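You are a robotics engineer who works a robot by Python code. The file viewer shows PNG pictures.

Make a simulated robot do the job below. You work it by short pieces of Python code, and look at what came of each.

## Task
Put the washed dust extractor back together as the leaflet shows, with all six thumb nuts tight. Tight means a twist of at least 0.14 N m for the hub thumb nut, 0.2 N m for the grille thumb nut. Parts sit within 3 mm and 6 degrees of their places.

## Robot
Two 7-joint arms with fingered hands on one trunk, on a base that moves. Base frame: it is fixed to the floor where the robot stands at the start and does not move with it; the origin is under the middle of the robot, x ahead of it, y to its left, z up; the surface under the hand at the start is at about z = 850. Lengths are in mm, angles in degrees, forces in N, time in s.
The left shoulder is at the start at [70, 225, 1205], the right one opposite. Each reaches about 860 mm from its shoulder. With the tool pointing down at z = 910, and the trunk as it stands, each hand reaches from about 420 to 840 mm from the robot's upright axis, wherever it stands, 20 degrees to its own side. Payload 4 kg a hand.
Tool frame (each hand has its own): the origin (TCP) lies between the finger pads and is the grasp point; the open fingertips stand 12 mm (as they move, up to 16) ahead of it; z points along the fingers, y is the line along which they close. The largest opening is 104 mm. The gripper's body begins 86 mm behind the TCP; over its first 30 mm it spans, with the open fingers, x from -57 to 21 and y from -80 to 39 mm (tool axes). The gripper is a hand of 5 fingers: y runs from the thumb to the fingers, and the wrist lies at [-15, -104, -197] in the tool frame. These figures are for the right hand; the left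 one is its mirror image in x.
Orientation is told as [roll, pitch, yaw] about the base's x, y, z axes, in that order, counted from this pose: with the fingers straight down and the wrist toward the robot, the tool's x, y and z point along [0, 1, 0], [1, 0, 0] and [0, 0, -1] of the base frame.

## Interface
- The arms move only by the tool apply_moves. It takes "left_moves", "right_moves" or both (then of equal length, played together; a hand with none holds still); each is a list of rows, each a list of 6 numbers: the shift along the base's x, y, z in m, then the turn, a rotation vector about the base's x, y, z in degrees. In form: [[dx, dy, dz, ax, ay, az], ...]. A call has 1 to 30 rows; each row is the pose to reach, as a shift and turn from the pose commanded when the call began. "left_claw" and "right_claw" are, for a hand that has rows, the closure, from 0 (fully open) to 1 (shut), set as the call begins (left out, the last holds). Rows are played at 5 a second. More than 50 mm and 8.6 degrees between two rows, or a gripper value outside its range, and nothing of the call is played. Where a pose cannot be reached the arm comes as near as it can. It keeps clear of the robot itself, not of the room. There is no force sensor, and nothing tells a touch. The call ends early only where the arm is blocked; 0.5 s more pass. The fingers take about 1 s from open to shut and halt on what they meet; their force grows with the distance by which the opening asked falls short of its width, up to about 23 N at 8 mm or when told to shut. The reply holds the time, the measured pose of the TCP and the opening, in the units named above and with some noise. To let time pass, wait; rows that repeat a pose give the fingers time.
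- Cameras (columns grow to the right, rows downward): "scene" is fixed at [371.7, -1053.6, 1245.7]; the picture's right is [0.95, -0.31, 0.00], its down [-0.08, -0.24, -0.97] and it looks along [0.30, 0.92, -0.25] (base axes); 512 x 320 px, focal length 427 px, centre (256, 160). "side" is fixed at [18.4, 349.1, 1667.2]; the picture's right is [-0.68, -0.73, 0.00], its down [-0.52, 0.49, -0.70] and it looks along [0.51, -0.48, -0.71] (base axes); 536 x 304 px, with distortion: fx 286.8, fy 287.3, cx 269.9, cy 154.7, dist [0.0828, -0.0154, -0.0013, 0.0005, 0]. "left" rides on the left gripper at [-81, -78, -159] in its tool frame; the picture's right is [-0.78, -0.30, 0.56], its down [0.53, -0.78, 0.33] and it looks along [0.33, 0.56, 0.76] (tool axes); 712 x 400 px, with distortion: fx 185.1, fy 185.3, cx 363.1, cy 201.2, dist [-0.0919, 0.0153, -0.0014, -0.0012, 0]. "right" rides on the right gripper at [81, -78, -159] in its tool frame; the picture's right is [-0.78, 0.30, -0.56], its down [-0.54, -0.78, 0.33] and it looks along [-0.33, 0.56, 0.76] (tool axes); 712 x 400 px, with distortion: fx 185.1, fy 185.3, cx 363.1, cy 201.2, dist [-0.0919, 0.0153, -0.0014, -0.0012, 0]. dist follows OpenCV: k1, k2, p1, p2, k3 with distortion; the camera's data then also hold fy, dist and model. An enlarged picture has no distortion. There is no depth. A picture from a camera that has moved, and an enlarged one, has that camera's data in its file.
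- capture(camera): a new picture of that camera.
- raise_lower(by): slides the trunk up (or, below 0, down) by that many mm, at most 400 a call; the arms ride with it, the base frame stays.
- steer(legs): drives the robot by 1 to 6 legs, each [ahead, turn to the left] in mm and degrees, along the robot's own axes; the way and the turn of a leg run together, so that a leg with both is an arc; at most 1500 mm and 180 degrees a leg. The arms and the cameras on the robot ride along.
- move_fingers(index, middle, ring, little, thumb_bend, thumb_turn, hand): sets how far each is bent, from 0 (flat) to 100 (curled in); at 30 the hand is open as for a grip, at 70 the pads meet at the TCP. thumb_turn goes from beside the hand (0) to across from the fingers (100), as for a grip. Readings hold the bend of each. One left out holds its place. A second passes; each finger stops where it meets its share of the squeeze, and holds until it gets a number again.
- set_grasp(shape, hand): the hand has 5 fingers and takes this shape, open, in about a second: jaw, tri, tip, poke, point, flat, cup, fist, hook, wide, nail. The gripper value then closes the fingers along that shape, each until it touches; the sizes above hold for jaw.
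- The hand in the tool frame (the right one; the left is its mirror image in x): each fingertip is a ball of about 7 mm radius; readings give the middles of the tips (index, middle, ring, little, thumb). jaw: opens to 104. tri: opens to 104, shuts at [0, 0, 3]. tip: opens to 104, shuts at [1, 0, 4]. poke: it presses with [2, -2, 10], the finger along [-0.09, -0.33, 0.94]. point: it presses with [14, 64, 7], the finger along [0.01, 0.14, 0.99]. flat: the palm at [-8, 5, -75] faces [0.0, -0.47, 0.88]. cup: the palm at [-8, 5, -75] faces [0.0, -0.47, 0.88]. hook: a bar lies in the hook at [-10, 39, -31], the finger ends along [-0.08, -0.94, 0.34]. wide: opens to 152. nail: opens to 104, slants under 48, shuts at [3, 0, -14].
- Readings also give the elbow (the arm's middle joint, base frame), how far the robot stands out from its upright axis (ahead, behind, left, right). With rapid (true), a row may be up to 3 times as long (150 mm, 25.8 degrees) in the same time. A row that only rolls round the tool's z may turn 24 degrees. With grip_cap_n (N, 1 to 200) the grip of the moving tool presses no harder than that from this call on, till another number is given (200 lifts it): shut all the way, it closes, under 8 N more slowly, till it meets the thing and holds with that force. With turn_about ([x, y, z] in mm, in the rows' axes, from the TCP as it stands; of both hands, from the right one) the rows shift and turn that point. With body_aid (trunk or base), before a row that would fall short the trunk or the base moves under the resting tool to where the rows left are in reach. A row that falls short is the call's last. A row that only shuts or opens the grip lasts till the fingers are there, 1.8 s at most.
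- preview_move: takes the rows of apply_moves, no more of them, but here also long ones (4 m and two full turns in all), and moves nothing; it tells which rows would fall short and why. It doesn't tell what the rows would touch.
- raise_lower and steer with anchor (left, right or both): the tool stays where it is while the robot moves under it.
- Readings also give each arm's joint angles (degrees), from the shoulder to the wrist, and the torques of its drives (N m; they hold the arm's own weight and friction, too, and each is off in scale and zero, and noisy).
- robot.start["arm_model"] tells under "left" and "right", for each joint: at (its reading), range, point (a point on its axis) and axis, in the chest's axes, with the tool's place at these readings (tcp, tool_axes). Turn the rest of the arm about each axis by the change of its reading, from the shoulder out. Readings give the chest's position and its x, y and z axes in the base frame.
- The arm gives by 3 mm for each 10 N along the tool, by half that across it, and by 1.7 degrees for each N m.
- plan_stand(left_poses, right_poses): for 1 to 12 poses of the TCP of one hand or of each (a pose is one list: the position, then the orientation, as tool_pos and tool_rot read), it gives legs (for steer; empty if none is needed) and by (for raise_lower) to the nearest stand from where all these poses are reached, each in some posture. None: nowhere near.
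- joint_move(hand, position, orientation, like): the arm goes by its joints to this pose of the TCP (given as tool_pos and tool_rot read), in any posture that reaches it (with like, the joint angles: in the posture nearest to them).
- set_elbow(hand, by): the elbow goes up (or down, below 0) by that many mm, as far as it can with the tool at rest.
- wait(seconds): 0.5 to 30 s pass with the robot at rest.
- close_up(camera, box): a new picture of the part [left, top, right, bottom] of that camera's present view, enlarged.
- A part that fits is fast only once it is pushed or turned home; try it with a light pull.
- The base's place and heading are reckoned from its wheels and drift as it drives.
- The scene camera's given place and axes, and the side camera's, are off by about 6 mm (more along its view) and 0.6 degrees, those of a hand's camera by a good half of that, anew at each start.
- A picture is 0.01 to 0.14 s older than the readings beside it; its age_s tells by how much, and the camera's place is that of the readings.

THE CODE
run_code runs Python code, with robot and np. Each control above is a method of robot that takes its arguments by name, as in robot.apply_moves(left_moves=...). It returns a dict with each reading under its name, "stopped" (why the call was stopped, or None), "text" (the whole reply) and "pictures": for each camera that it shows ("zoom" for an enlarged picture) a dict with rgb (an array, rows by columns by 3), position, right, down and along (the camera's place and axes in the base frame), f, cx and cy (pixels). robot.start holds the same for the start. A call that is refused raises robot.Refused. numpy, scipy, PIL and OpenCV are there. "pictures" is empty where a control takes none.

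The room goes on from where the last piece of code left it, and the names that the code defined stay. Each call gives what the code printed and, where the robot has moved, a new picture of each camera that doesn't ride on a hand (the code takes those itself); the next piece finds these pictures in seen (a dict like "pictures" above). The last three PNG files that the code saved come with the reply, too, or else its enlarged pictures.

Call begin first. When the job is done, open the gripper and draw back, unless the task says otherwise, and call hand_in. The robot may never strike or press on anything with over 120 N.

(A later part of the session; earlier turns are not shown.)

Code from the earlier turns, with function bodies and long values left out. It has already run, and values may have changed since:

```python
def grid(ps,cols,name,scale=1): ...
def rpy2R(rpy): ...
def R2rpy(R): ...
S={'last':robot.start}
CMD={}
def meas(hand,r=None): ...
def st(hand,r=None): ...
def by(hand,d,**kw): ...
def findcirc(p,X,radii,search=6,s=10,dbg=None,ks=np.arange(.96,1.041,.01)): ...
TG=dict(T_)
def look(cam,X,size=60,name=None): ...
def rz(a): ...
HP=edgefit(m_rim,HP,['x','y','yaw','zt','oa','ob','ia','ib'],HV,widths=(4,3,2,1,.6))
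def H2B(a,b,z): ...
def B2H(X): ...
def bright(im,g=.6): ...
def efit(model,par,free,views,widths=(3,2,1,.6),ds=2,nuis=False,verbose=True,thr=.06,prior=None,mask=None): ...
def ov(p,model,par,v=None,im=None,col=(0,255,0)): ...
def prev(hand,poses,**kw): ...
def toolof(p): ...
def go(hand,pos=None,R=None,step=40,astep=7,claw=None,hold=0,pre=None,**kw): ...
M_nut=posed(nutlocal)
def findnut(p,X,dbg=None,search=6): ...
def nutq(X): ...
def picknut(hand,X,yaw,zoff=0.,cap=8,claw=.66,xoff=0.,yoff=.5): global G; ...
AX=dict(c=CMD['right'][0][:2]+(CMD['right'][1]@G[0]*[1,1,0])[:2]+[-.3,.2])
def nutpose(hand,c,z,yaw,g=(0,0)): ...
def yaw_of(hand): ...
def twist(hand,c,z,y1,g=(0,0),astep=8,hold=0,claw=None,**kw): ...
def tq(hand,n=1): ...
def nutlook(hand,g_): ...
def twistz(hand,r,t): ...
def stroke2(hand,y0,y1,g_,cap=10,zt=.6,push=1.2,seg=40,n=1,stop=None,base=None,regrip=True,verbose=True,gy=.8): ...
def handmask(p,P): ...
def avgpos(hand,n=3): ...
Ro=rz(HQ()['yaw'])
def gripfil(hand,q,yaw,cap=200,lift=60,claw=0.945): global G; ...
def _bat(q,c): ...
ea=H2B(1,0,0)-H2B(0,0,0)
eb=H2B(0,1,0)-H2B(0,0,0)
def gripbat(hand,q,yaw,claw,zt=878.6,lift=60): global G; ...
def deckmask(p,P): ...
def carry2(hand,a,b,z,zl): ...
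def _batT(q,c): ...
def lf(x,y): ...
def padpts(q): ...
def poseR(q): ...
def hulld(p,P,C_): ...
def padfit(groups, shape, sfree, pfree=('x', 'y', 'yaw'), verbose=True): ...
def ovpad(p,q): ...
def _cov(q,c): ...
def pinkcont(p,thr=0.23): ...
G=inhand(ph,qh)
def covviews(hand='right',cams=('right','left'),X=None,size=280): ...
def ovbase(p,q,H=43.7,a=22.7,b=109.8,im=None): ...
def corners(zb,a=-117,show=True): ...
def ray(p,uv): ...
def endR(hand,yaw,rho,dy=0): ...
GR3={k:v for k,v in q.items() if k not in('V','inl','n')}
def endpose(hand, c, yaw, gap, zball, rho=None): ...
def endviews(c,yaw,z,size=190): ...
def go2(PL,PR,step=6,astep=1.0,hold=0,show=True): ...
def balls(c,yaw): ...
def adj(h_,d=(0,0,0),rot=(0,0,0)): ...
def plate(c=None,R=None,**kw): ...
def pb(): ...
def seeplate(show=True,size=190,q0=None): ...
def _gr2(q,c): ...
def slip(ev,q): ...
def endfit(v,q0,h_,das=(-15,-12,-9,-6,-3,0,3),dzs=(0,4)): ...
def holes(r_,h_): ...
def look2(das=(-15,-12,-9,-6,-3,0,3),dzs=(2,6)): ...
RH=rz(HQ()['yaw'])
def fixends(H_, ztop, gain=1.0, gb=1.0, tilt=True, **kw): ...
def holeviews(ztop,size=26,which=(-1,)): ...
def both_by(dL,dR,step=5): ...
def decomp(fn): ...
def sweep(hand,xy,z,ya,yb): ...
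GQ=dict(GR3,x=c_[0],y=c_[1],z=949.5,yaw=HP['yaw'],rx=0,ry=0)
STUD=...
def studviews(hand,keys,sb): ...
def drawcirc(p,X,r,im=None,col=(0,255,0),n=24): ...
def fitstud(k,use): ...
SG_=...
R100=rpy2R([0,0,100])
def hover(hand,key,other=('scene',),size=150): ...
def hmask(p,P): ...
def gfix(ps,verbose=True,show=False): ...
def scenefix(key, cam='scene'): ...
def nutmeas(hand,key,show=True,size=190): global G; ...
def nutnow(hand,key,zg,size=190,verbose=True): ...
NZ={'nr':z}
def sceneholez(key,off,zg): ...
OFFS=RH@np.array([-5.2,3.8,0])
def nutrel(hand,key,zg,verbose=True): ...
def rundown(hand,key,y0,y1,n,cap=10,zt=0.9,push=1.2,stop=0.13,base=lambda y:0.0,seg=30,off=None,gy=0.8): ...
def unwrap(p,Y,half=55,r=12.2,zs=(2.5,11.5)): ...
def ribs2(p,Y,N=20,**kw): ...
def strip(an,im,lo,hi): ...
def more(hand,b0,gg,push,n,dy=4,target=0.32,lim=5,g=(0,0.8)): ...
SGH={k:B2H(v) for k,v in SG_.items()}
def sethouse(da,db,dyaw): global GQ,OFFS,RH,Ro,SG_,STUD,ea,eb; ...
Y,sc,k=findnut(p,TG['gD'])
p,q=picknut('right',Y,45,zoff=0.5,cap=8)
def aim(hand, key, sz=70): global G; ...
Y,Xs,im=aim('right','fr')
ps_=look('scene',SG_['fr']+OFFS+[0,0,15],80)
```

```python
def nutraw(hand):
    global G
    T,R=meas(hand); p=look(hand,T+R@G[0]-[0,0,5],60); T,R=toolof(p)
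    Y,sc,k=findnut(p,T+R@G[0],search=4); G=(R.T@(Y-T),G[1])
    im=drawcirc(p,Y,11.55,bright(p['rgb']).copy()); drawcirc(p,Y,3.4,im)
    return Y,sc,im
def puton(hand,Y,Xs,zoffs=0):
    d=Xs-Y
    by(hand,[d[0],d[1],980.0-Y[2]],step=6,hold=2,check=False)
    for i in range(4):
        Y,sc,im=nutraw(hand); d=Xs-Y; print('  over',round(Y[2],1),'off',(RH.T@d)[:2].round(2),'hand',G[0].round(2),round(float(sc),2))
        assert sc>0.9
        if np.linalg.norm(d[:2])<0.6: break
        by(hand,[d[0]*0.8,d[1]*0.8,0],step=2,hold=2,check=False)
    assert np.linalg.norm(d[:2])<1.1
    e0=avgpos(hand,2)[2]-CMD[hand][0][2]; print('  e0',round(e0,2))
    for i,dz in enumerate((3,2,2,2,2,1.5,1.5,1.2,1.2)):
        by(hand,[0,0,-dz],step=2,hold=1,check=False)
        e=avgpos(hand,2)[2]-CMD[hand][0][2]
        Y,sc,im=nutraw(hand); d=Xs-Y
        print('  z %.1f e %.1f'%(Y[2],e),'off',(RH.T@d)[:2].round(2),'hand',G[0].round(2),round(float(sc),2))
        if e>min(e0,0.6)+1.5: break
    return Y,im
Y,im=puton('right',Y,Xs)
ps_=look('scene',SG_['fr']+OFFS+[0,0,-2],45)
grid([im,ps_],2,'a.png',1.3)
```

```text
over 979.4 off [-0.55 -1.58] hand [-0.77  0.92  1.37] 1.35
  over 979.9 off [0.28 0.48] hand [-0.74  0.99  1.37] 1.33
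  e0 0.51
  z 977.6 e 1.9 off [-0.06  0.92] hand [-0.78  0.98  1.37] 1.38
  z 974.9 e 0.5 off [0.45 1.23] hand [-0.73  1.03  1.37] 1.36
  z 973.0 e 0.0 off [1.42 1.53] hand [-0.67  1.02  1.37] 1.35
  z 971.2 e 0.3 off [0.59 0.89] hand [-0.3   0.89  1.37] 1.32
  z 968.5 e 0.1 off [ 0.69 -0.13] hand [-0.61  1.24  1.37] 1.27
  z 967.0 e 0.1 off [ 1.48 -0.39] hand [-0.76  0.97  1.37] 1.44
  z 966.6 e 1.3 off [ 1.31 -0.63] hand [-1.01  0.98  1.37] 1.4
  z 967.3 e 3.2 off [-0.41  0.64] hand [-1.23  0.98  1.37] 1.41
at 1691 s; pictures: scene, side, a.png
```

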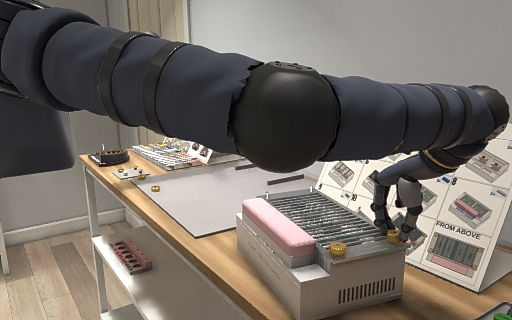

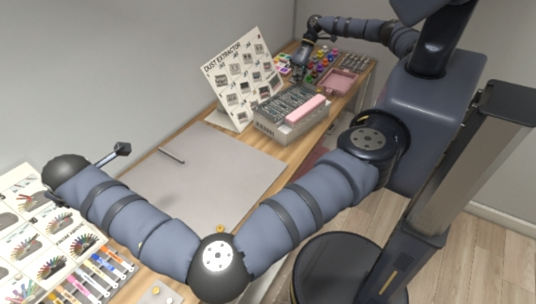

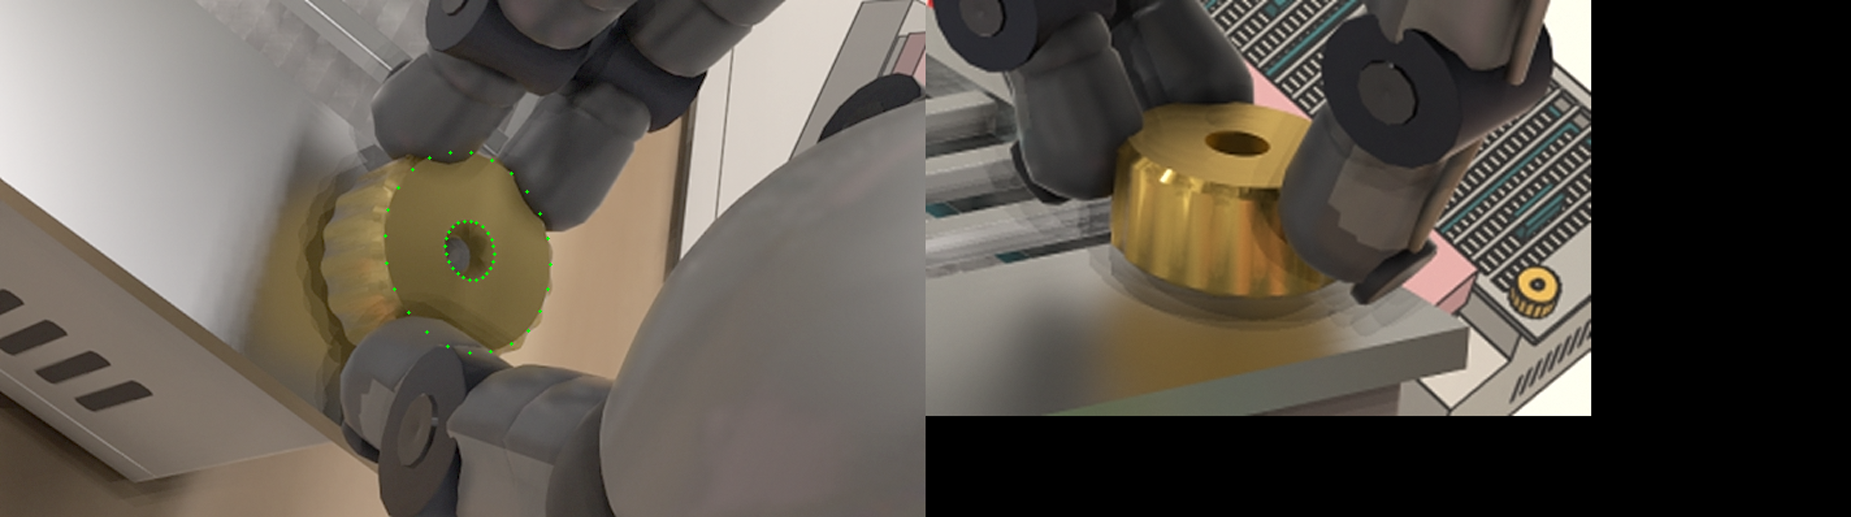

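```python
by('right',[0,0,1.0],step=2,hold=1,check=False)
log,hit=stroke2('right',100,-20,np.array([-1.0,1.0,1.3]),push=1.5,seg=30,n=1,regrip=False)
NZ['fr']=966.9
print(sceneholez('fr',OFFS*1.15,968)[:3])
OFFF=OFFS*1.35
z,g_,im,hit=rundown('right','fr',100,-20,8,off=OFFF)
ps_=look('scene',SG_['fr']+OFFS+[0,0,-2],45)
grid([im,ps_],2,'a.png',1.2)
```

```text
twist 70:-0.02 40:-0.02 10:0.02 -20:0.04
(np.float64(968.5298919766628), np.float64(1.3843582152668863), np.float64(1.9324565119545198))
  scene z 967.60
  nut [  52.14 -137.13  967.6 ] sc 1.48 k 0.99 in hand [0.68 0.15 1.47] TCPz 969.07
  twist 70:0.01 40:-0.02 10:0.03 -20:-0.02
  scene z 967.27
  nut [  51.14 -135.63  967.27] sc 1.50 k 0.99 in hand [0.17 1.12 0.96] TCPz 968.23
  twist 70:-0.07 40:0.12 10:0.07 -20:0.04
  scene z 966.92
  nut [  50.2  -136.79  966.92] sc 1.56 k 0.98 in hand [1.26 0.25 0.88] TCPz 967.8
  twist 70:0.01 40:-0.04 10:0.02 -20:0.00
  scene z 966.59
  nut [  51.67 -135.8   966.59] sc 1.56 k 0.99 in hand [-1.16  1.58  2.82] TCPz 969.41
  twist 70:0.03 40:-0.01 10:-0.06 -20:-0.05
  scene z 966.27
  nut [  51.54 -136.5   966.27] sc 1.58 k 0.99 in hand [0.62 1.24 2.28] TCPz 968.55
  twist 70:0.10 40:-0.03 10:-0.03 -20:0.03
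  scene z 965.94
  nut [  51.93 -136.23  965.94] sc 1.59 k 0.99 in hand [-0.13  1.13  1.25] TCPz 967.18
  twist 70:0.02 40:0.01 10:0.02 -20:-0.04
  scene z 965.59
  nut [  51.27 -136.14  965.59] sc 1.60 k 0.99 in hand [-0.13  0.54  1.51] TCPz 967.1
  twist 70:0.02 40:-0.07 10:0.04 -20:-0.04
  scene z 965.28
  nut [  51.54 -136.01  965.28] sc 1.67 k 0.99 in hand [0.24 0.72 2.45] TCPz 967.72
  twist 70:-0.05 40:0.01 10:0.02 -20:0.08
  scene z 964.97
  nut [  50.58 -136.45  964.97] sc 1.65 k 0.99 in hand [0.07 1.08 1.36] TCPz 966.32
at 1801 s; pictures: scene, side, a.png
```

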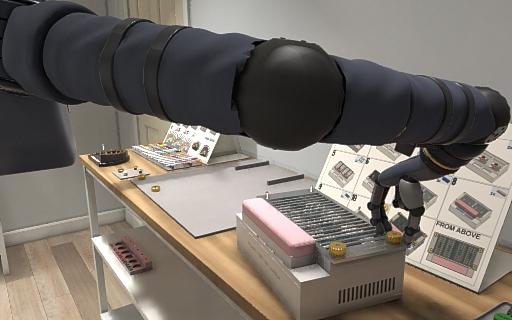

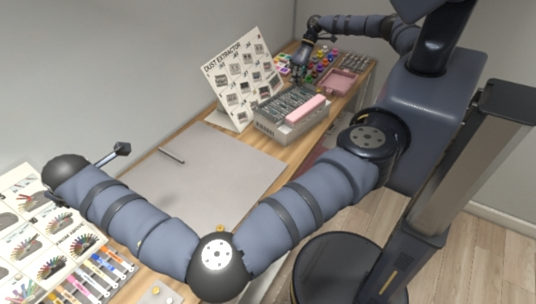

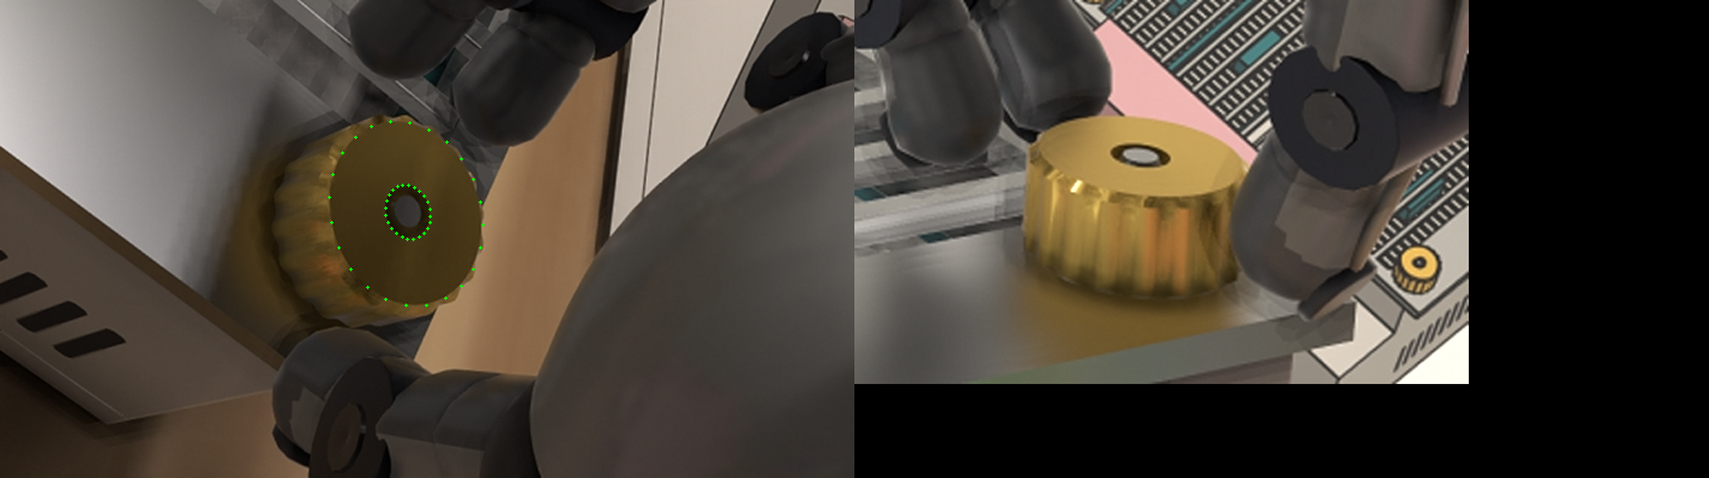

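```python
TL={}
def tight2(hand,key,g_,claw=0.91,push=2.0,zt=0.6,dy=4,nmax=14,target=0.26,b0=None,gy=0.8,gx=0.0,regrip=True,ymin=-25):
    y0=yaw_of(hand)
    if regrip:
        c=CMD[hand][0]+CMD[hand][1]@g_; z=c[2]+zt; AX.update(c=c[:2],z=z,g=(gx,gy))
        go(hand,*nutpose(hand,c,z,y0,(gx,gy)))
        r=go(hand,claw=claw,hold=3,grip_cap_n=200,check=False)
        r=by(hand,[0,0,-push],step=1.5,hold=1,check=False); st(hand)
        AX['gg']=np.array([gx,gy,zt]); TL[key]=[]
    c=AX['c']; z=AX['z']; gg=AX['gg']; L=TL[key]; ims=[]
    for k in range(0 if regrip else 1,nmax+1):
        y=y0-k*dy
        if y<ymin: break
        r=twist(hand,c,z-push,y,AX['g'],astep=2.5,hold=1,check=False) if k else S['last']
        t=tq(hand,4); tz=twistz(hand,r,t)-(b0 or 0)
        p,Y,gg=nutlook(hand,gg); f=r[hand+'_fingertips']; AX['gg']=gg
        ph,cf=ribs2(p,Y)[:2]
        if L: dph=(ph-L[-1]['ph']+11)%18-11; rot=L[-1]['rot']+dph
        else: rot=0
        ye=R2rpy(meas(hand)[1])[2]-y
        L.append(dict(y=y,tz=tz,ph=ph,rot=rot,ye=ye,t=t))
        ims.append(bright(p['rgb'][60:340,200:520]))
        print('yaw %.0f twist %.2f nut turned %.1f (%.2f) yerr %.1f zerr %.1f'%(y,tz,rot,cf,ye,meas(hand)[0][2]-CMD[hand][0][2]),t.round(2)[4:],'nut',gg[:2].round(1),'x',[f[i][0] for i in (0,1,4)],'thumb y',f[4][1],r[hand+'_opening'])
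        if len(L)>1 and (L[-1]['tz']+L[-2]['tz'])/2<-target: print('target'); break
        if tz<-target-0.04: print('target1'); break
        if np.linalg.norm(gg[:2])>5.5 or abs(f[4][0])>5: print('off centre'); break
    grid(ims,5,'a.png',0.9)
NZ['fr']=964.2
g_,sc,im,p,Y=nutrel('right','fr',NZ['fr'])
tight2('right','fr',g_,nmax=14,dy=5,target=0.2)
```

```text
nut [  50.94 -136.08  964.2 ] sc 1.64 k 0.99 in hand [-0.34  1.39  2.13] TCPz 966.32
right t=1803.9 pos [ 774.9 -536.3  964.8] rpy [ -0.1  -0.5 100.3] err [-0.4 -2.6  1.6] [ 0.5 -0.   0.3] open 17.1 stopped None
yaw 100 twist 0.07 nut turned 0.0 (0.01) yerr 0.2 zerr 1.9 [ 0.77 -0.02 -0.  ] nut [-0.3  1.9] x [8.1, -10.0, -0.2] thumb y -15.7 17.1
yaw 95 twist -0.02 nut turned -3.9 (0.01) yerr 0.4 zerr 1.8 [ 0.65 -0.05  0.08] nut [-0.5  1.7] x [9.1, -7.2, -1.0] thumb y -16.2 16.8
yaw 90 twist 0.02 nut turned -14.8 (0.01) yerr 0.1 zerr 1.7 [0.66 0.11 0.03] nut [-0.3  2.1] x [9.6, -9.0, 1.9] thumb y -15.1 17.0
yaw 85 twist -0.00 nut turned -17.2 (0.01) yerr 0.4 zerr 2.5 [0.54 0.26 0.03] nut [-0.8  2.1] x [9.6, -9.4, 0.2] thumb y -14.9 17.1
yaw 80 twist -0.00 nut turned -21.3 (0.02) yerr 0.3 zerr 2.5 [0.64 0.32 0.05] nut [-1.1  2.1] x [9.6, -9.4, -1.1] thumb y -14.9 17.1
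yaw 75 twist -0.00 nut turned -27.4 (0.02) yerr 0.4 zerr 2.4 [0.38 0.15 0.04] nut [-1.1  1.8] x [7.5, -9.4, -1.1] thumb y -16.3 16.8
yaw 70 twist 0.01 nut turned -32.4 (0.02) yerr 0.4 zerr 2.5 [0.44 0.2  0.04] nut [-1.1  1.9] x [7.5, -9.8, 0.0] thumb y -16.6 16.8
yaw 65 twist -0.03 nut turned -36.8 (0.02) yerr 0.3 zerr 2.1 [0.36 0.34 0.06] nut [-1.2  1.9] x [7.5, -9.8, -1.2] thumb y -16.8 16.8
yaw 60 twist -0.02 nut turned -42.0 (0.02) yerr 0.3 zerr 2.1 [0.43 0.29 0.08] nut [-1.4  1.7] x [7.5, -9.8, -1.2] thumb y -16.8 16.9
yaw 55 twist -0.04 nut turned -46.8 (0.02) yerr 0.3 zerr 2.1 [0.26 0.33 0.08] nut [-1.4  1.7] x [7.5, -9.8, -1.3] thumb y -15.6 17.1
yaw 50 twist -0.07 nut turned -51.5 (0.02) yerr 0.6 zerr 2.1 [-0.11  0.36  0.02] nut [-1.3  1.8] x [7.5, -9.8, -0.9] thumb y -16.0 17.1
yaw 45 twist -0.05 nut turned -55.2 (0.02) yerr 0.4 zerr 0.4 [-0.18  0.18 -0.  ] nut [-1.3  1.9] x [7.5, -8.4, -2.0] thumb y -15.9 17.0
yaw 40 twist -0.07 nut turned -59.6 (0.02) yerr 0.4 zerr 0.4 [-0.11 -0.    0.03] nut [-1.3  2. ] x [7.5, -8.4, -1.2] thumb y -15.9 17.2
yaw 35 twist -0.10 nut turned -64.1 (0.02) yerr 0.7 zerr 0.3 [-0.18 -0.05  0.04] nut [-1.4  2. ] x [7.5, -8.4, -1.3] thumb y -14.7 17.3
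yaw 30 twist -0.07 nut turned -67.8 (0.02) yerr 0.4 zerr 0.9 [-0.06  0.2   0.06] nut [-0.1  2. ] x [7.5, -8.4, -1.8] thumb y -15.3 17.2
at 1839 s; pictures: scene, side, a.png
```

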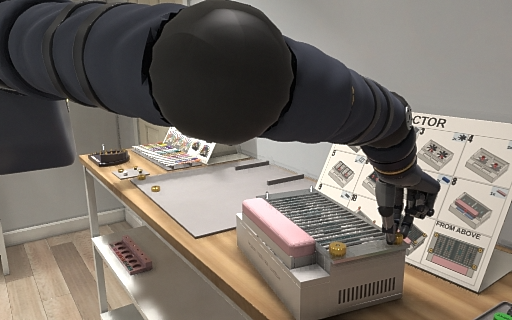

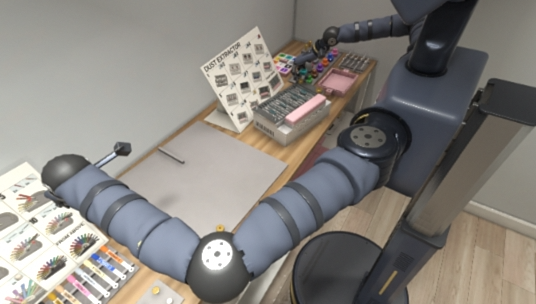

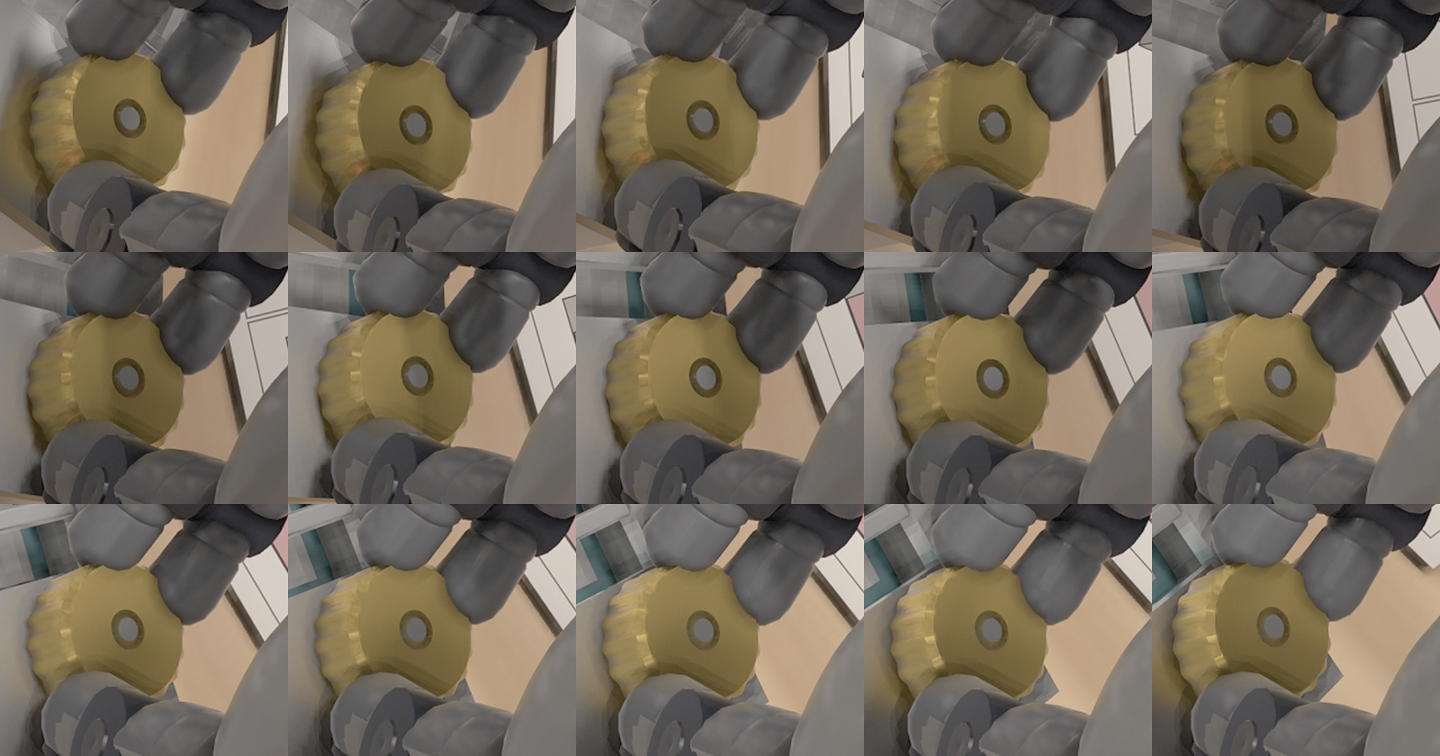

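```python
tight2('right','fr',None,nmax=10,dy=5,target=0.26,regrip=False)
```

```text
yaw 25 twist -0.13 nut turned -72.6 (0.03) yerr 0.7 zerr 0.9 [0.02 0.41 0.15] nut [0. 2.] x [8.7, -8.4, 0.3] thumb y -16.0 17.2
yaw 20 twist -0.15 nut turned -79.9 (0.04) yerr 0.4 zerr 0.9 [0.15 0.4  0.19] nut [0.1 2.1] x [8.7, -8.8, 0.2] thumb y -15.4 17.3
yaw 15 twist -0.18 nut turned -83.5 (0.04) yerr 0.5 zerr 1.0 [0.01 0.2  0.18] nut [-0.   2.6] x [8.7, -8.8, 1.4] thumb y -15.1 17.2
yaw 10 twist -0.20 nut turned -83.6 (0.04) yerr 0.5 zerr 0.9 [-0.01  0.38  0.22] nut [0.3 2.5] x [7.0, -9.3, 1.1] thumb y -15.3 17.7
yaw 5 twist -0.19 nut turned -87.3 (0.05) yerr 0.5 zerr 0.8 [-0.09  0.39  0.23] nut [0.1 2.5] x [7.0, -9.3, -0.9] thumb y -15.4 17.8
yaw -0 twist -0.21 nut turned -90.0 (0.05) yerr 0.7 zerr 1.0 [-0.04  0.57  0.29] nut [0.8 2.3] x [8.7, -9.3, -0.9] thumb y -15.4 16.2
yaw -5 twist -0.22 nut turned -93.9 (0.05) yerr 0.8 zerr 1.0 [-0.07  0.64  0.31] nut [0.8 2.2] x [8.7, -7.6, -1.0] thumb y -15.8 16.4
yaw -10 twist -0.27 nut turned -99.6 (0.05) yerr 0.9 zerr 1.0 [0.04 0.62 0.35] nut [1.  2.3] x [7.7, -7.6, 0.1] thumb y -15.4 16.9
yaw -15 twist -0.27 nut turned -104.2 (0.05) yerr 0.7 zerr 0.9 [-0.09  0.8   0.39] nut [0.9 2.3] x [7.7, -7.6, 0.1] thumb y -15.4 17.2
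target
at 1860 s; pictures: scene, side, a.png
```

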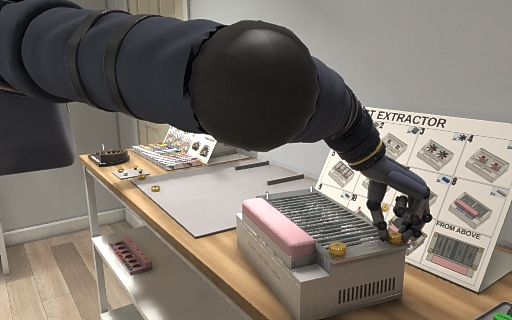

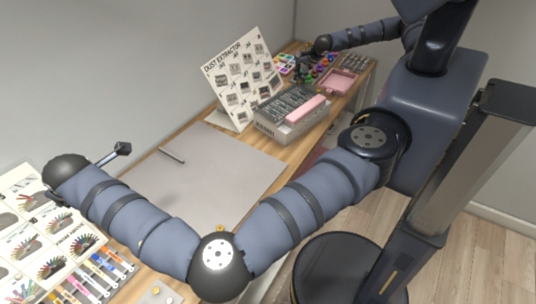

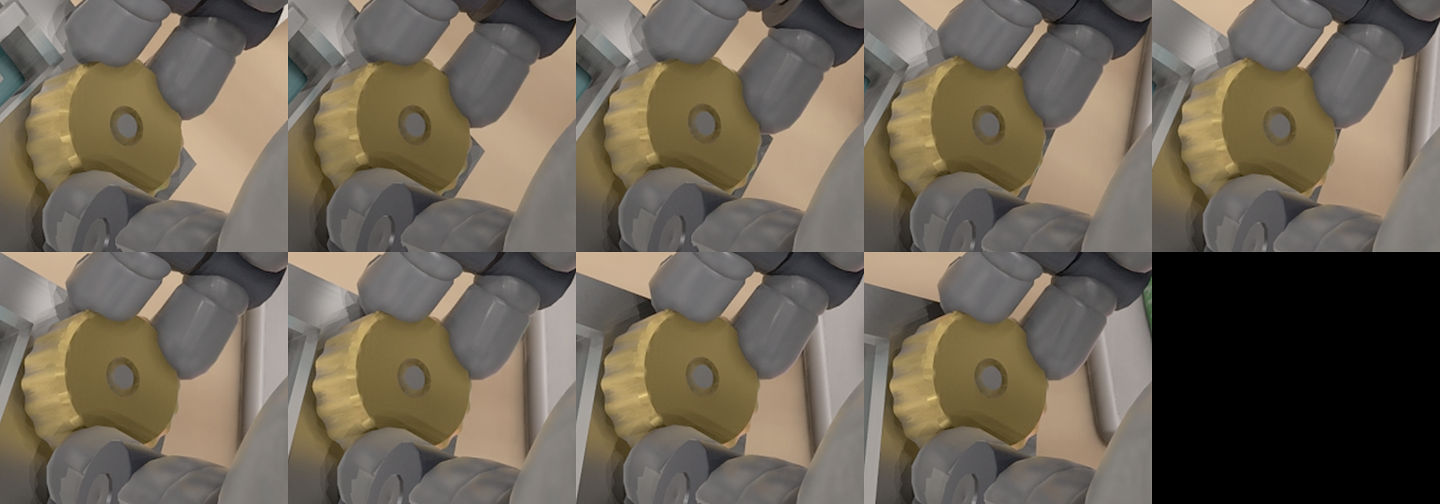

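```python
tight2('right','fr',None,nmax=1,dy=4,target=0.26,regrip=False)
def release(hand,up=45):
    y=yaw_of(hand)
    twist(hand,AX['c'],AX['z'],y+3,AX['g'],astep=3,hold=0,check=False)
    go(hand,claw=0.68,hold=3,check=False)
    b=twistz(hand,S['last'],tq(hand,4)); print('unloaded twist reading %.2f'%b)
    by(hand,[0,0,up],step=10,check=False); st(hand)
release('right')
L=TL['fr']; x=np.array([d['rot'] for d in L]); t=np.array([d['tz'] for d in L]); m=x<-45
print('fit',np.polyfit(x[m],t[m],1),'at end',np.polyval(np.polyfit(x[m],t[m],1),x[-1]))
```

```text
yaw -19 twist -0.29 nut turned -107.4 (0.05) yerr 0.5 zerr 0.9 [-0.19  0.78  0.41] nut [0.7 2.3] x [7.7, -7.6, 0.1] thumb y -15.4 17.2
target
unloaded twist reading 0.02
right t=1867.5 pos [ 774.9 -533.1 1010.9] rpy [  0.2  -0.2 -15.9] err [ 0.5 -0.4  0.7] [ 0.1 -0.2  0.1] open 34.9 stopped None
fit [0.00432757 0.18014348] at end -0.28450816139541646
at 1867 s; pictures: scene, side, a.png
```

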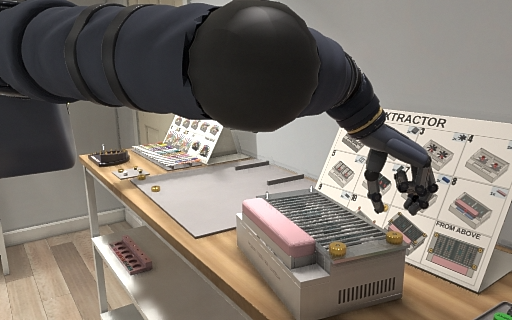

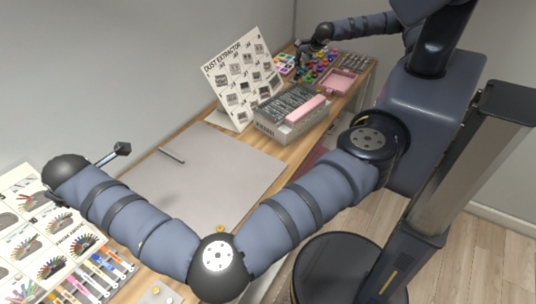

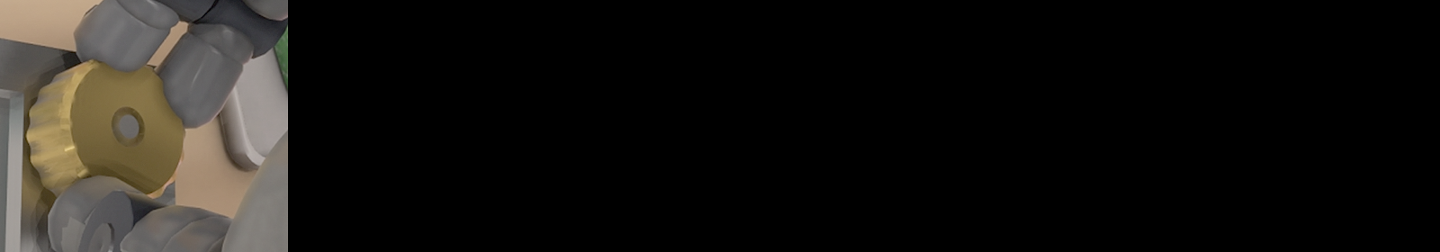

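```python
go('right',[740,-560,1080],[0,0,30],hold=0); st('right')
prev('left',[(TG['gB']+[0,0,130],rpy2R([0,0,-10])),(TG['gB'],rpy2R([0,0,-10]))])
go('left',TG['gB']+[0,0,120],[0,0,-10],claw=0.66,grip_cap_n=200); st('left'); print(S['last']['left_elbow'])
p=look('left',TG['gB'],120); Y,sc,k=findnut(p,TG['gB']); print(Y.round(1),sc,k)
assert sc>1.0 and np.linalg.norm(Y-TG['gB'])<4
p,q=picknut('left',Y,-10,zoff=0.5,cap=8)
print(S['last']['left_elbow'], {k:round(float(q[k]),2) for k in ('rx','ry')})
grid([ov(p,M_nut,q)],1,'a.png')
```

```text
right t=1869.8 pos [ 739.2 -560.3 1080.3] rpy [ 0.3 -0.4 30.4] err [-0.8 -0.3  0.3] [ 0.5 -0.2  0.4] open 34.9 stopped None
left every row is in reach
left fingertips at the last pose, as now bent (base frame): [[504.0, 134.0, 868.0], [507.0, 152.0, 869.0], [459.0, 176.0, 928.0], [461.0, 187.0, 935.0], [420.0, 158.0, 870.0]]
left t=1872.0 pos [462.2 150.  992.8] rpy [ 0.   0.  -9.7] err [-1.3 -0.4  0.8] [0.  0.  0.3] open 33.7 stopped None
[74.2, 259.2, 1265.4]
[462.7 150.6 872. ] 1.9913270692367524 0.99
left t=1874.0 pos [462.  151.5 894.7] rpy [ 0.   0.  -9.8] err [-0.7  0.9  0.7] [0.  0.  0.2] open 33.7 stopped None
nut [462.2 151.1 872. ] 1.4 0.99
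left t=1875.7 pos [461.9 149.5 872.2] rpy [ 0.   0.  -9.7] err [-0.8 -0.7  0.3] [0.  0.  0.3] open 33.7 stopped None
before closing [0.38 0.36 0.38] 1.55
left t=1877.7 pos [462.  149.5 872.1] rpy [ 0.   0.  -9.8] err [-0.7 -0.7  0.2] [0.  0.  0.2] open 13.8 stopped None
[[-9.2, 13.4, 4.5], [8.8, 15.3, 4.7], [25.8, -6.0, -63.3], [36.7, -6.9, -68.7], [0.2, -17.0, 2.6]]
closed [1.17 0.06 0.24] 1.44 0.99
left t=1878.8 pos [462.1 150.4 895.9] rpy [ 0.   0.  -9.7] err [-0.6  0.2  0. ] [0.  0.  0.3] open 13.8 stopped None
[[-9.2, 13.4, 4.5], [8.8, 15.3, 4.7], [24.6, -4.5, -65.1], [36.7, -5.9, -71.2], [0.2, -17.0, 2.6]]
{'x': 461.75, 'y': 151.69, 'rx': -0.21, 'ry': 0.3} n 29 med 0.02 inl 0.97
lifted [1.15 0.01 0.24] 1.35 0.99
[106.2, 268.7, 1251.2] {'rx': -0.21, 'ry': 0.3}
at 1879 s; pictures: scene, side, b.png, a.png
```

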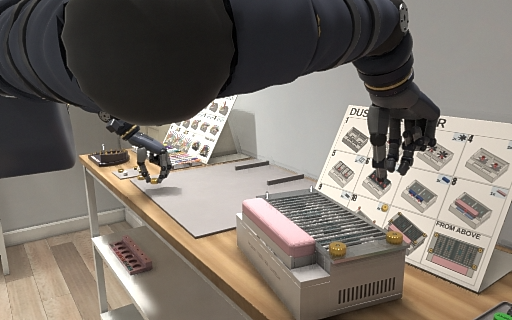

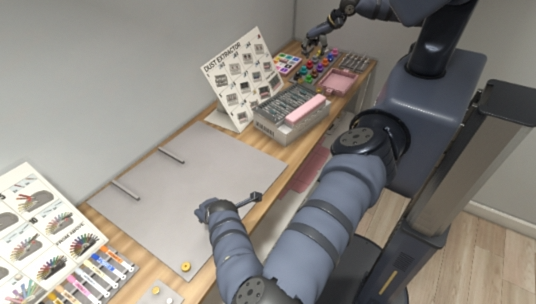

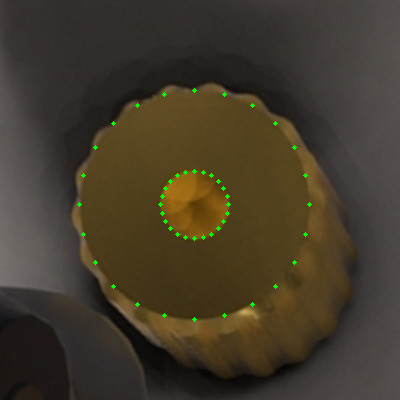

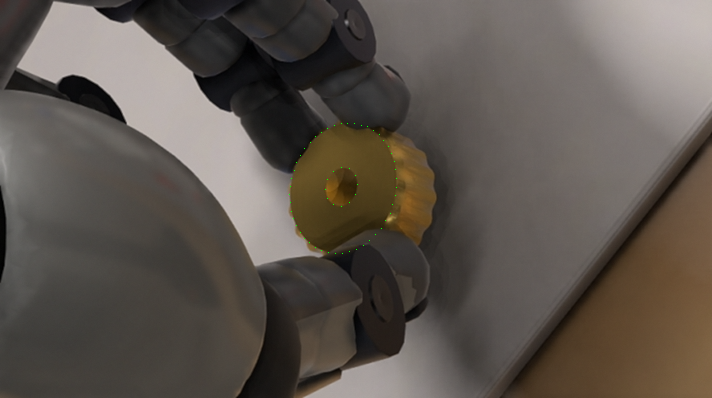

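```python
R40=rpy2R([0,0,40])
by('left',[0,0,140],step=30)
go('left',[660,-50,1045],[0,0,15],step=30)
go('left',SG_['fl']+[0,0,75]-R40@G[0],R40,step=30)
go('left',SG_['fl']+[0,0,46]-R40@G[0],R40,step=10,hold=2); st('left')
print(S['last']['left_fingertips'],S['last']['left_elbow'],S['last']['left_joint angles'])
Y,Xs,im=aim('left','fl')
ps_=look('scene',SG_['fl']+OFFS+[0,0,15],80)
grid([im,ps_],2,'a.png',1.3)
```

```text
left t=1886.2 pos [ 763.  -261.8 1010.1] rpy [ 0.2  0.3 39.9] err [-0.9 -0.2  0.3] [-0.   0.4 -0.1] open 13.7 stopped None
[[-9.2, 13.4, 4.5], [8.8, 15.3, 4.7], [24.6, -4.5, -65.1], [36.7, -5.9, -71.2], [0.2, -17.0, 2.6]] [513.4, -50.0, 1218.7] [83.2, -9.3, -89.5, 65.7, 47.2, -96.4, 100.5]
nut [  51.1   137.72 1009.78] sc 1.18 k 0.99 tilt -1.0 1.7 hand [1.32 0.15 0.24] | stud [ 49.92 138.   963.6 ] sc 0.44 expected [ 52.45 137.5  963.6 ]
at 1886 s; pictures: scene, side, a.png
```

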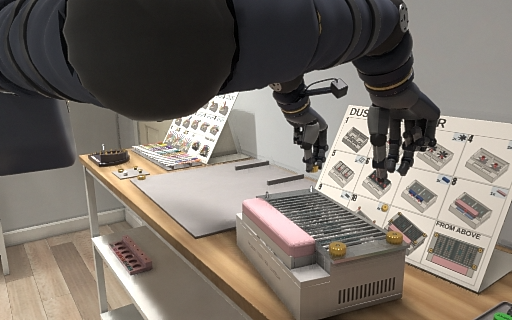

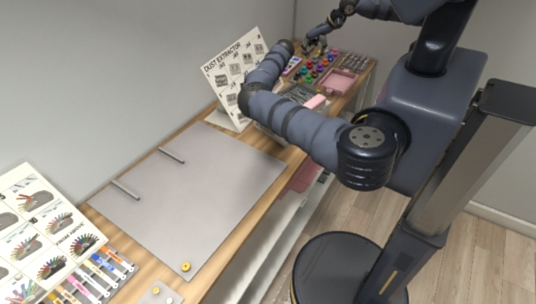

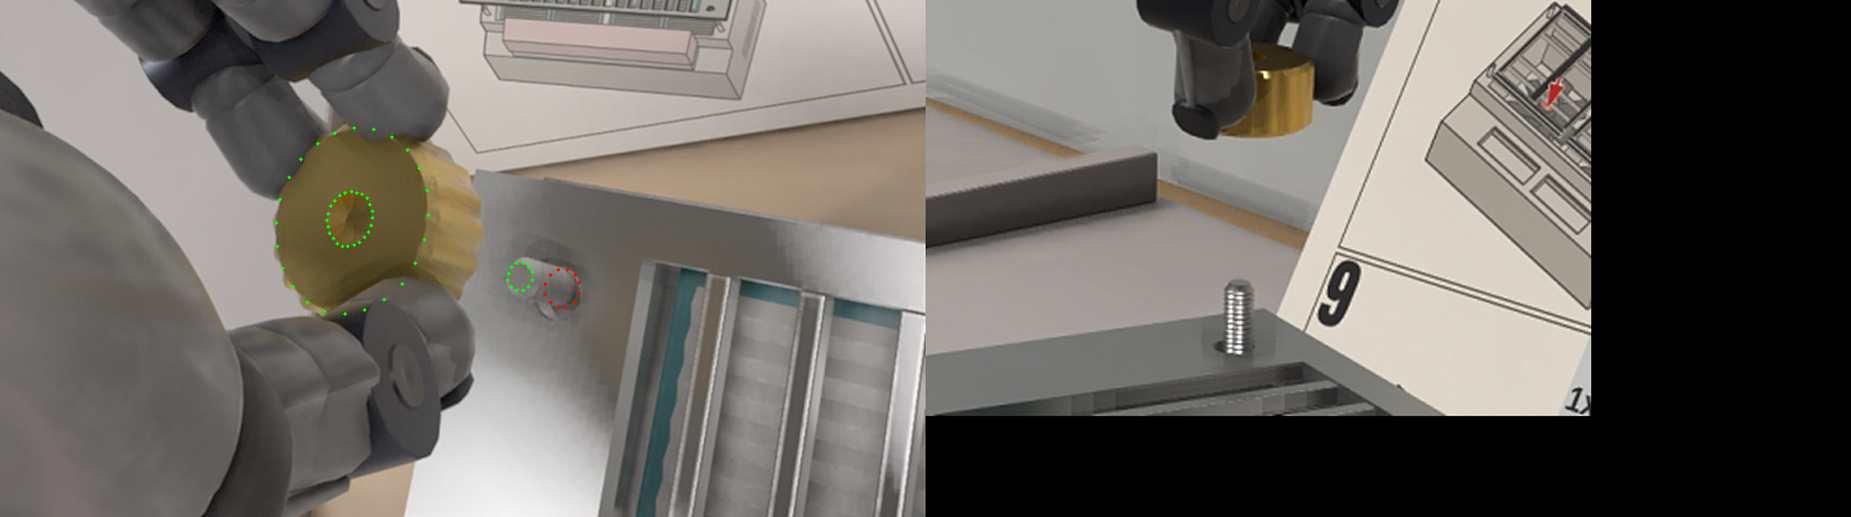

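```python
Y,im=puton('left',Y,Xs)
ps_=look('scene',SG_['fl']+OFFS*1.5+[0,0,-2],45)
grid([im,ps_],2,'a.png',1.3)
```

```text
over 980.3 off [0.01 0.86] hand [ 1.45 -0.26  0.24] 1.11
  over 980.7 off [-0.79 -0.16] hand [ 1.46 -0.3   0.24] 1.09
  over 980.2 off [ 0.24 -0.35] hand [ 1.48 -0.32  0.25] 1.09
  e0 0.14
  z 977.9 e 0.8 off [-0.97  0.  ] hand [1.41 0.67 0.24] 0.98
  z 975.6 e 1.0 off [-0.98  0.81] hand [1.42 0.65 0.24] 1.0
  z 973.0 e -0.2 off [-0.26  0.09] hand [1.38 0.52 0.24] 1.03
  z 971.8 e 0.4 off [-0.65  1.19] hand [1.38 0.54 0.24] 1.13
  z 969.9 e 0.8 off [-0.28 -0.69] hand [1.01 0.52 0.24] 1.25
  z 968.1 e 1.2 off [-0.86  1.28] hand [ 0.88 -0.29  0.24] 1.27
  z 967.7 e 2.2 off [-0.95  1.08] hand [ 0.98 -0.26  0.24] 1.29
at 1898 s; pictures: scene, side, a.png
```

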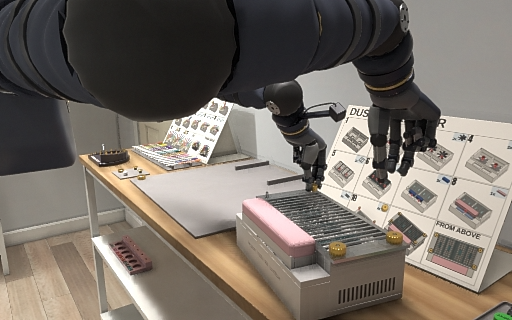

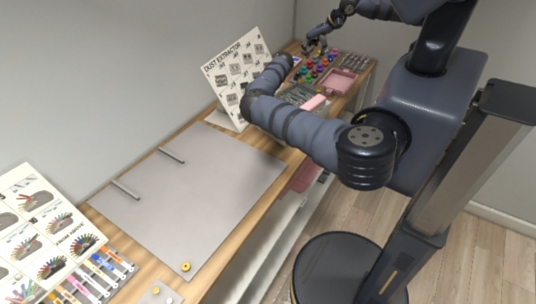

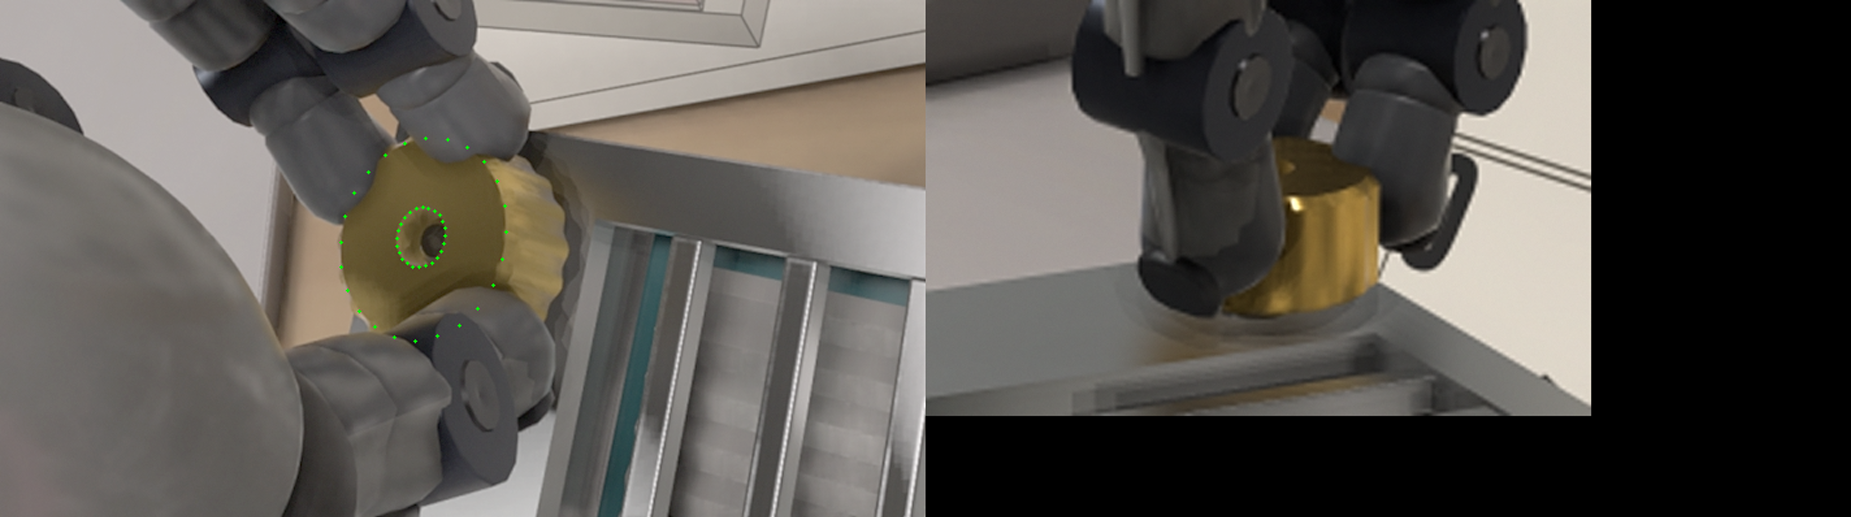

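```python
SG_['fl']=np.array([Xs[0],Xs[1],963.6])+RH@np.array([0.6,-0.4,0])
log,hit=stroke2('left',40,-80,np.array([1.0,0.0,0.3]),push=1.5,seg=30,n=1,regrip=False)
NZ['fl']=967.3
z,g_,im,hit=rundown('left','fl',40,-80,7)
ps_=look('scene',SG_['fl']+OFFS*1.5+[0,0,-2],45)
grid([bright(im),ps_],2,'a.png',1.2)
```

```text
twist 10:-0.12 -20:-0.09 -50:-0.02 -80:0.10
  nut [ 50.33 137.06 967.3 ] sc 1.54 k 0.99 in hand [-0.59  1.19  1.73] TCPz 969.04
  twist 10:-0.09 -20:-0.10 -50:-0.04 -80:-0.03
  nut [ 50.9  137.14 966.97] sc 1.49 k 0.99 in hand [0.54 0.46 0.95] TCPz 967.91
  twist 10:-0.04 -20:-0.06 -50:-0.10 -80:-0.02
  nut [ 50.67 137.75 966.63] sc 1.48 k 0.99 in hand [-0.11  0.77  1.48] TCPz 968.12
  twist 10:-0.09 -20:-0.03 -50:0.07 -80:0.02
  nut [ 50.16 137.91 966.3 ] sc 1.45 k 0.99 in hand [0.42 1.83 2.01] TCPz 968.3
  twist 10:0.05 -20:0.12 -50:0.12 -80:0.06
  nut [ 50.51 138.16 965.97] sc 1.50 k 0.99 in hand [-0.26  0.49  1.49] TCPz 967.46
  twist 10:0.12 -20:-0.05 -50:-0.08 -80:-0.07
  nut [ 49.94 137.89 965.63] sc 1.45 k 0.99 in hand [-0.32  0.4   2.03] TCPz 967.66
  twist 10:-0.10 -20:-0.04 -50:0.01 -80:-0.10
  nut [ 49.77 137.47 965.3 ] sc 1.45 k 0.99 in hand [-0.24  0.98  1.99] TCPz 967.3
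  twist 10:0.04 -20:-0.07 -50:-0.09 -80:-0.01
  nut [ 50.51 137.46 964.97] sc 1.42 k 0.99 in hand [-0.2   1.27  0.93] TCPz 965.9
at 1997 s; pictures: scene, side, a.png
```

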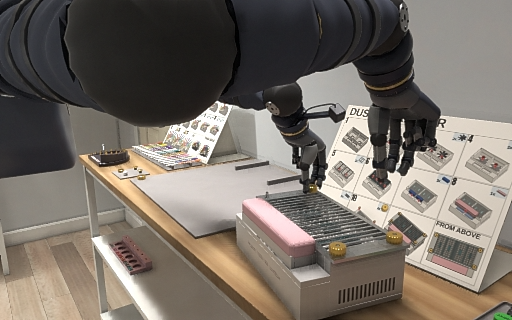

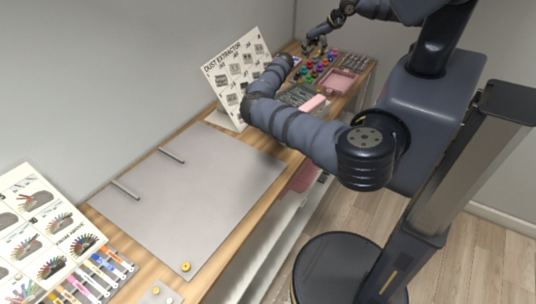

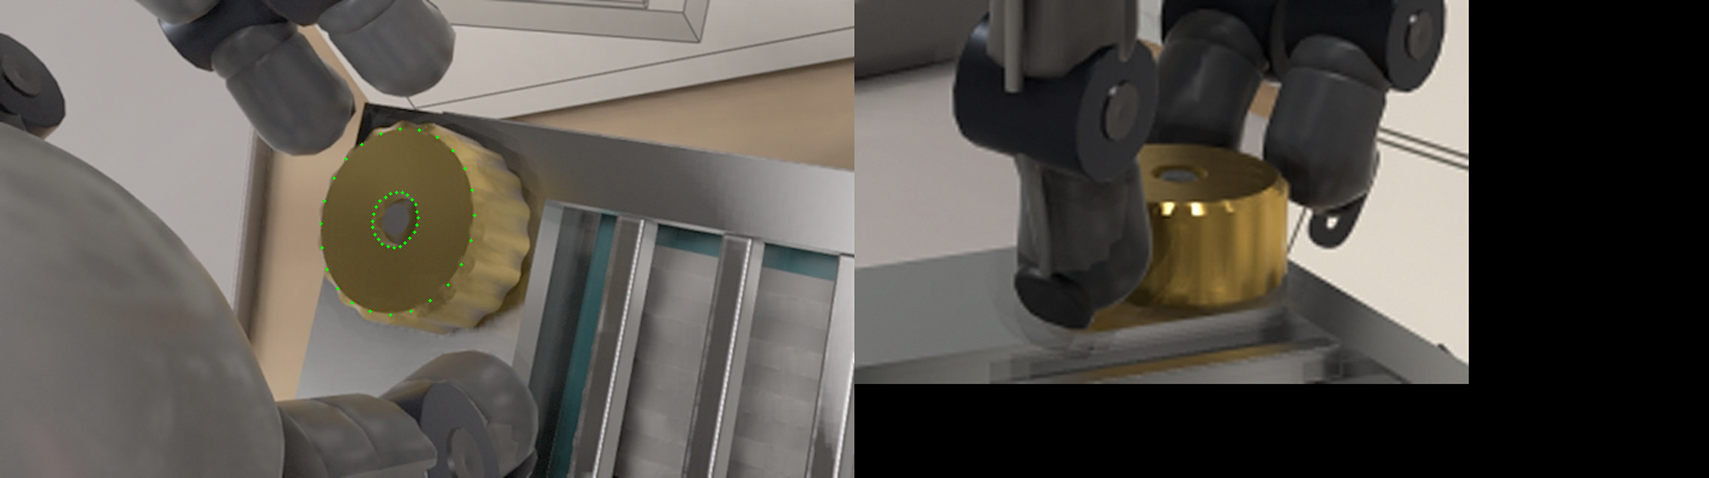

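```python
tight2('left','fl',g_,nmax=15,dy=8,target=0.2,ymin=-82,push=1.5)
```

```text
left t=1999.2 pos [ 759.9 -261.4  965.6] rpy [ 0.2  0.2 39.9] err [-1.8 -0.9  1.5] [ 0.   0.3 -0.1] open 16.7 stopped None
yaw 40 twist 0.05 nut turned 0.0 (0.03) yerr 0.0 zerr 2.1 [-1.5   0.03  0.2 ] nut [-0.4  1. ] x [-8.7, 9.1, -0.5] thumb y -15.2 16.7
yaw 32 twist -0.00 nut turned -6.7 (0.04) yerr 0.3 zerr 1.9 [-1.49 -0.08  0.12] nut [-0.4  1. ] x [-8.7, 8.4, 0.0] thumb y -14.6 17.1
yaw 24 twist -0.01 nut turned -14.7 (0.05) yerr 0.0 zerr 1.4 [-1.49  0.27  0.14] nut [-0.8  0.8] x [-8.6, 9.2, -1.3] thumb y -14.8 16.5
yaw 16 twist 0.01 nut turned -21.5 (0.05) yerr 0.1 zerr 0.6 [-1.46 -0.22  0.06] nut [0.2 1.2] x [-9.3, 9.2, -0.6] thumb y -16.7 17.2
yaw 8 twist 0.03 nut turned -28.9 (0.03) yerr 0.2 zerr 0.4 [-0.88  0.1   0.08] nut [-0.6  1.2] x [-8.3, 10.1, 0.0] thumb y -15.0 16.7
yaw 0 twist -0.02 nut turned -37.7 (0.03) yerr 0.2 zerr 0.5 [-1.16  0.    0.  ] nut [-0.4  1.2] x [-9.1, 8.7, 0.0] thumb y -15.0 16.8
yaw -8 twist 0.00 nut turned -45.4 (0.03) yerr 0.2 zerr 0.4 [-0.81  0.38  0.06] nut [-0.3  1.1] x [-9.0, 8.7, 0.4] thumb y -14.7 17.2
yaw -16 twist 0.05 nut turned -51.7 (0.02) yerr 0.0 zerr 0.3 [-0.5   0.63  0.13] nut [-0.6  1.1] x [-9.1, 8.7, -1.1] thumb y -16.2 17.6
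yaw -24 twist 0.07 nut turned -60.9 (0.02) yerr 0.2 zerr 0.3 [-0.53  0.74  0.13] nut [-0.3  1.2] x [-7.8, 8.7, 0.0] thumb y -15.5 17.7
yaw -32 twist 0.08 nut turned -68.6 (0.02) yerr 0.2 zerr 0.2 [-0.16  0.56  0.12] nut [-0.3  1.4] x [-8.7, 8.7, 0.0] thumb y -15.5 17.6
yaw -40 twist 0.03 nut turned -77.6 (0.02) yerr 0.3 zerr 0.3 [-0.09  0.86  0.1 ] nut [-0.2  1.2] x [-8.7, 8.7, 0.3] thumb y -16.4 17.8
yaw -48 twist 0.07 nut turned -82.6 (0.02) yerr 0.1 zerr 0.7 [-0.09  0.92  0.1 ] nut [-0.7  1. ] x [-8.0, 9.2, -0.4] thumb y -16.1 17.8
yaw -56 twist 0.08 nut turned -93.6 (0.02) yerr 0.2 zerr 1.3 [-0.16  0.75  0.05] nut [0.  1.6] x [-9.3, 9.3, -0.8] thumb y -15.6 18.0
yaw -64 twist 0.07 nut turned -100.6 (0.01) yerr 0.0 zerr 1.1 [0.13 0.43 0.08] nut [-0.2  1.6] x [-9.3, 9.0, 0.1] thumb y -14.6 16.8
yaw -72 twist 0.01 nut turned -105.8 (0.01) yerr 0.2 zerr 1.0 [0.56 0.73 0.08] nut [-0.2  1.7] x [-9.3, 9.0, -0.1] thumb y -15.0 17.6
yaw -80 twist 0.02 nut turned -113.9 (0.01) yerr 0.4 zerr 1.3 [0.46 0.22 0.08] nut [-0.3  1.5] x [-7.9, 8.3, -0.3] thumb y -16.0 17.0
at 2043 s; pictures: scene, side, a.png
```

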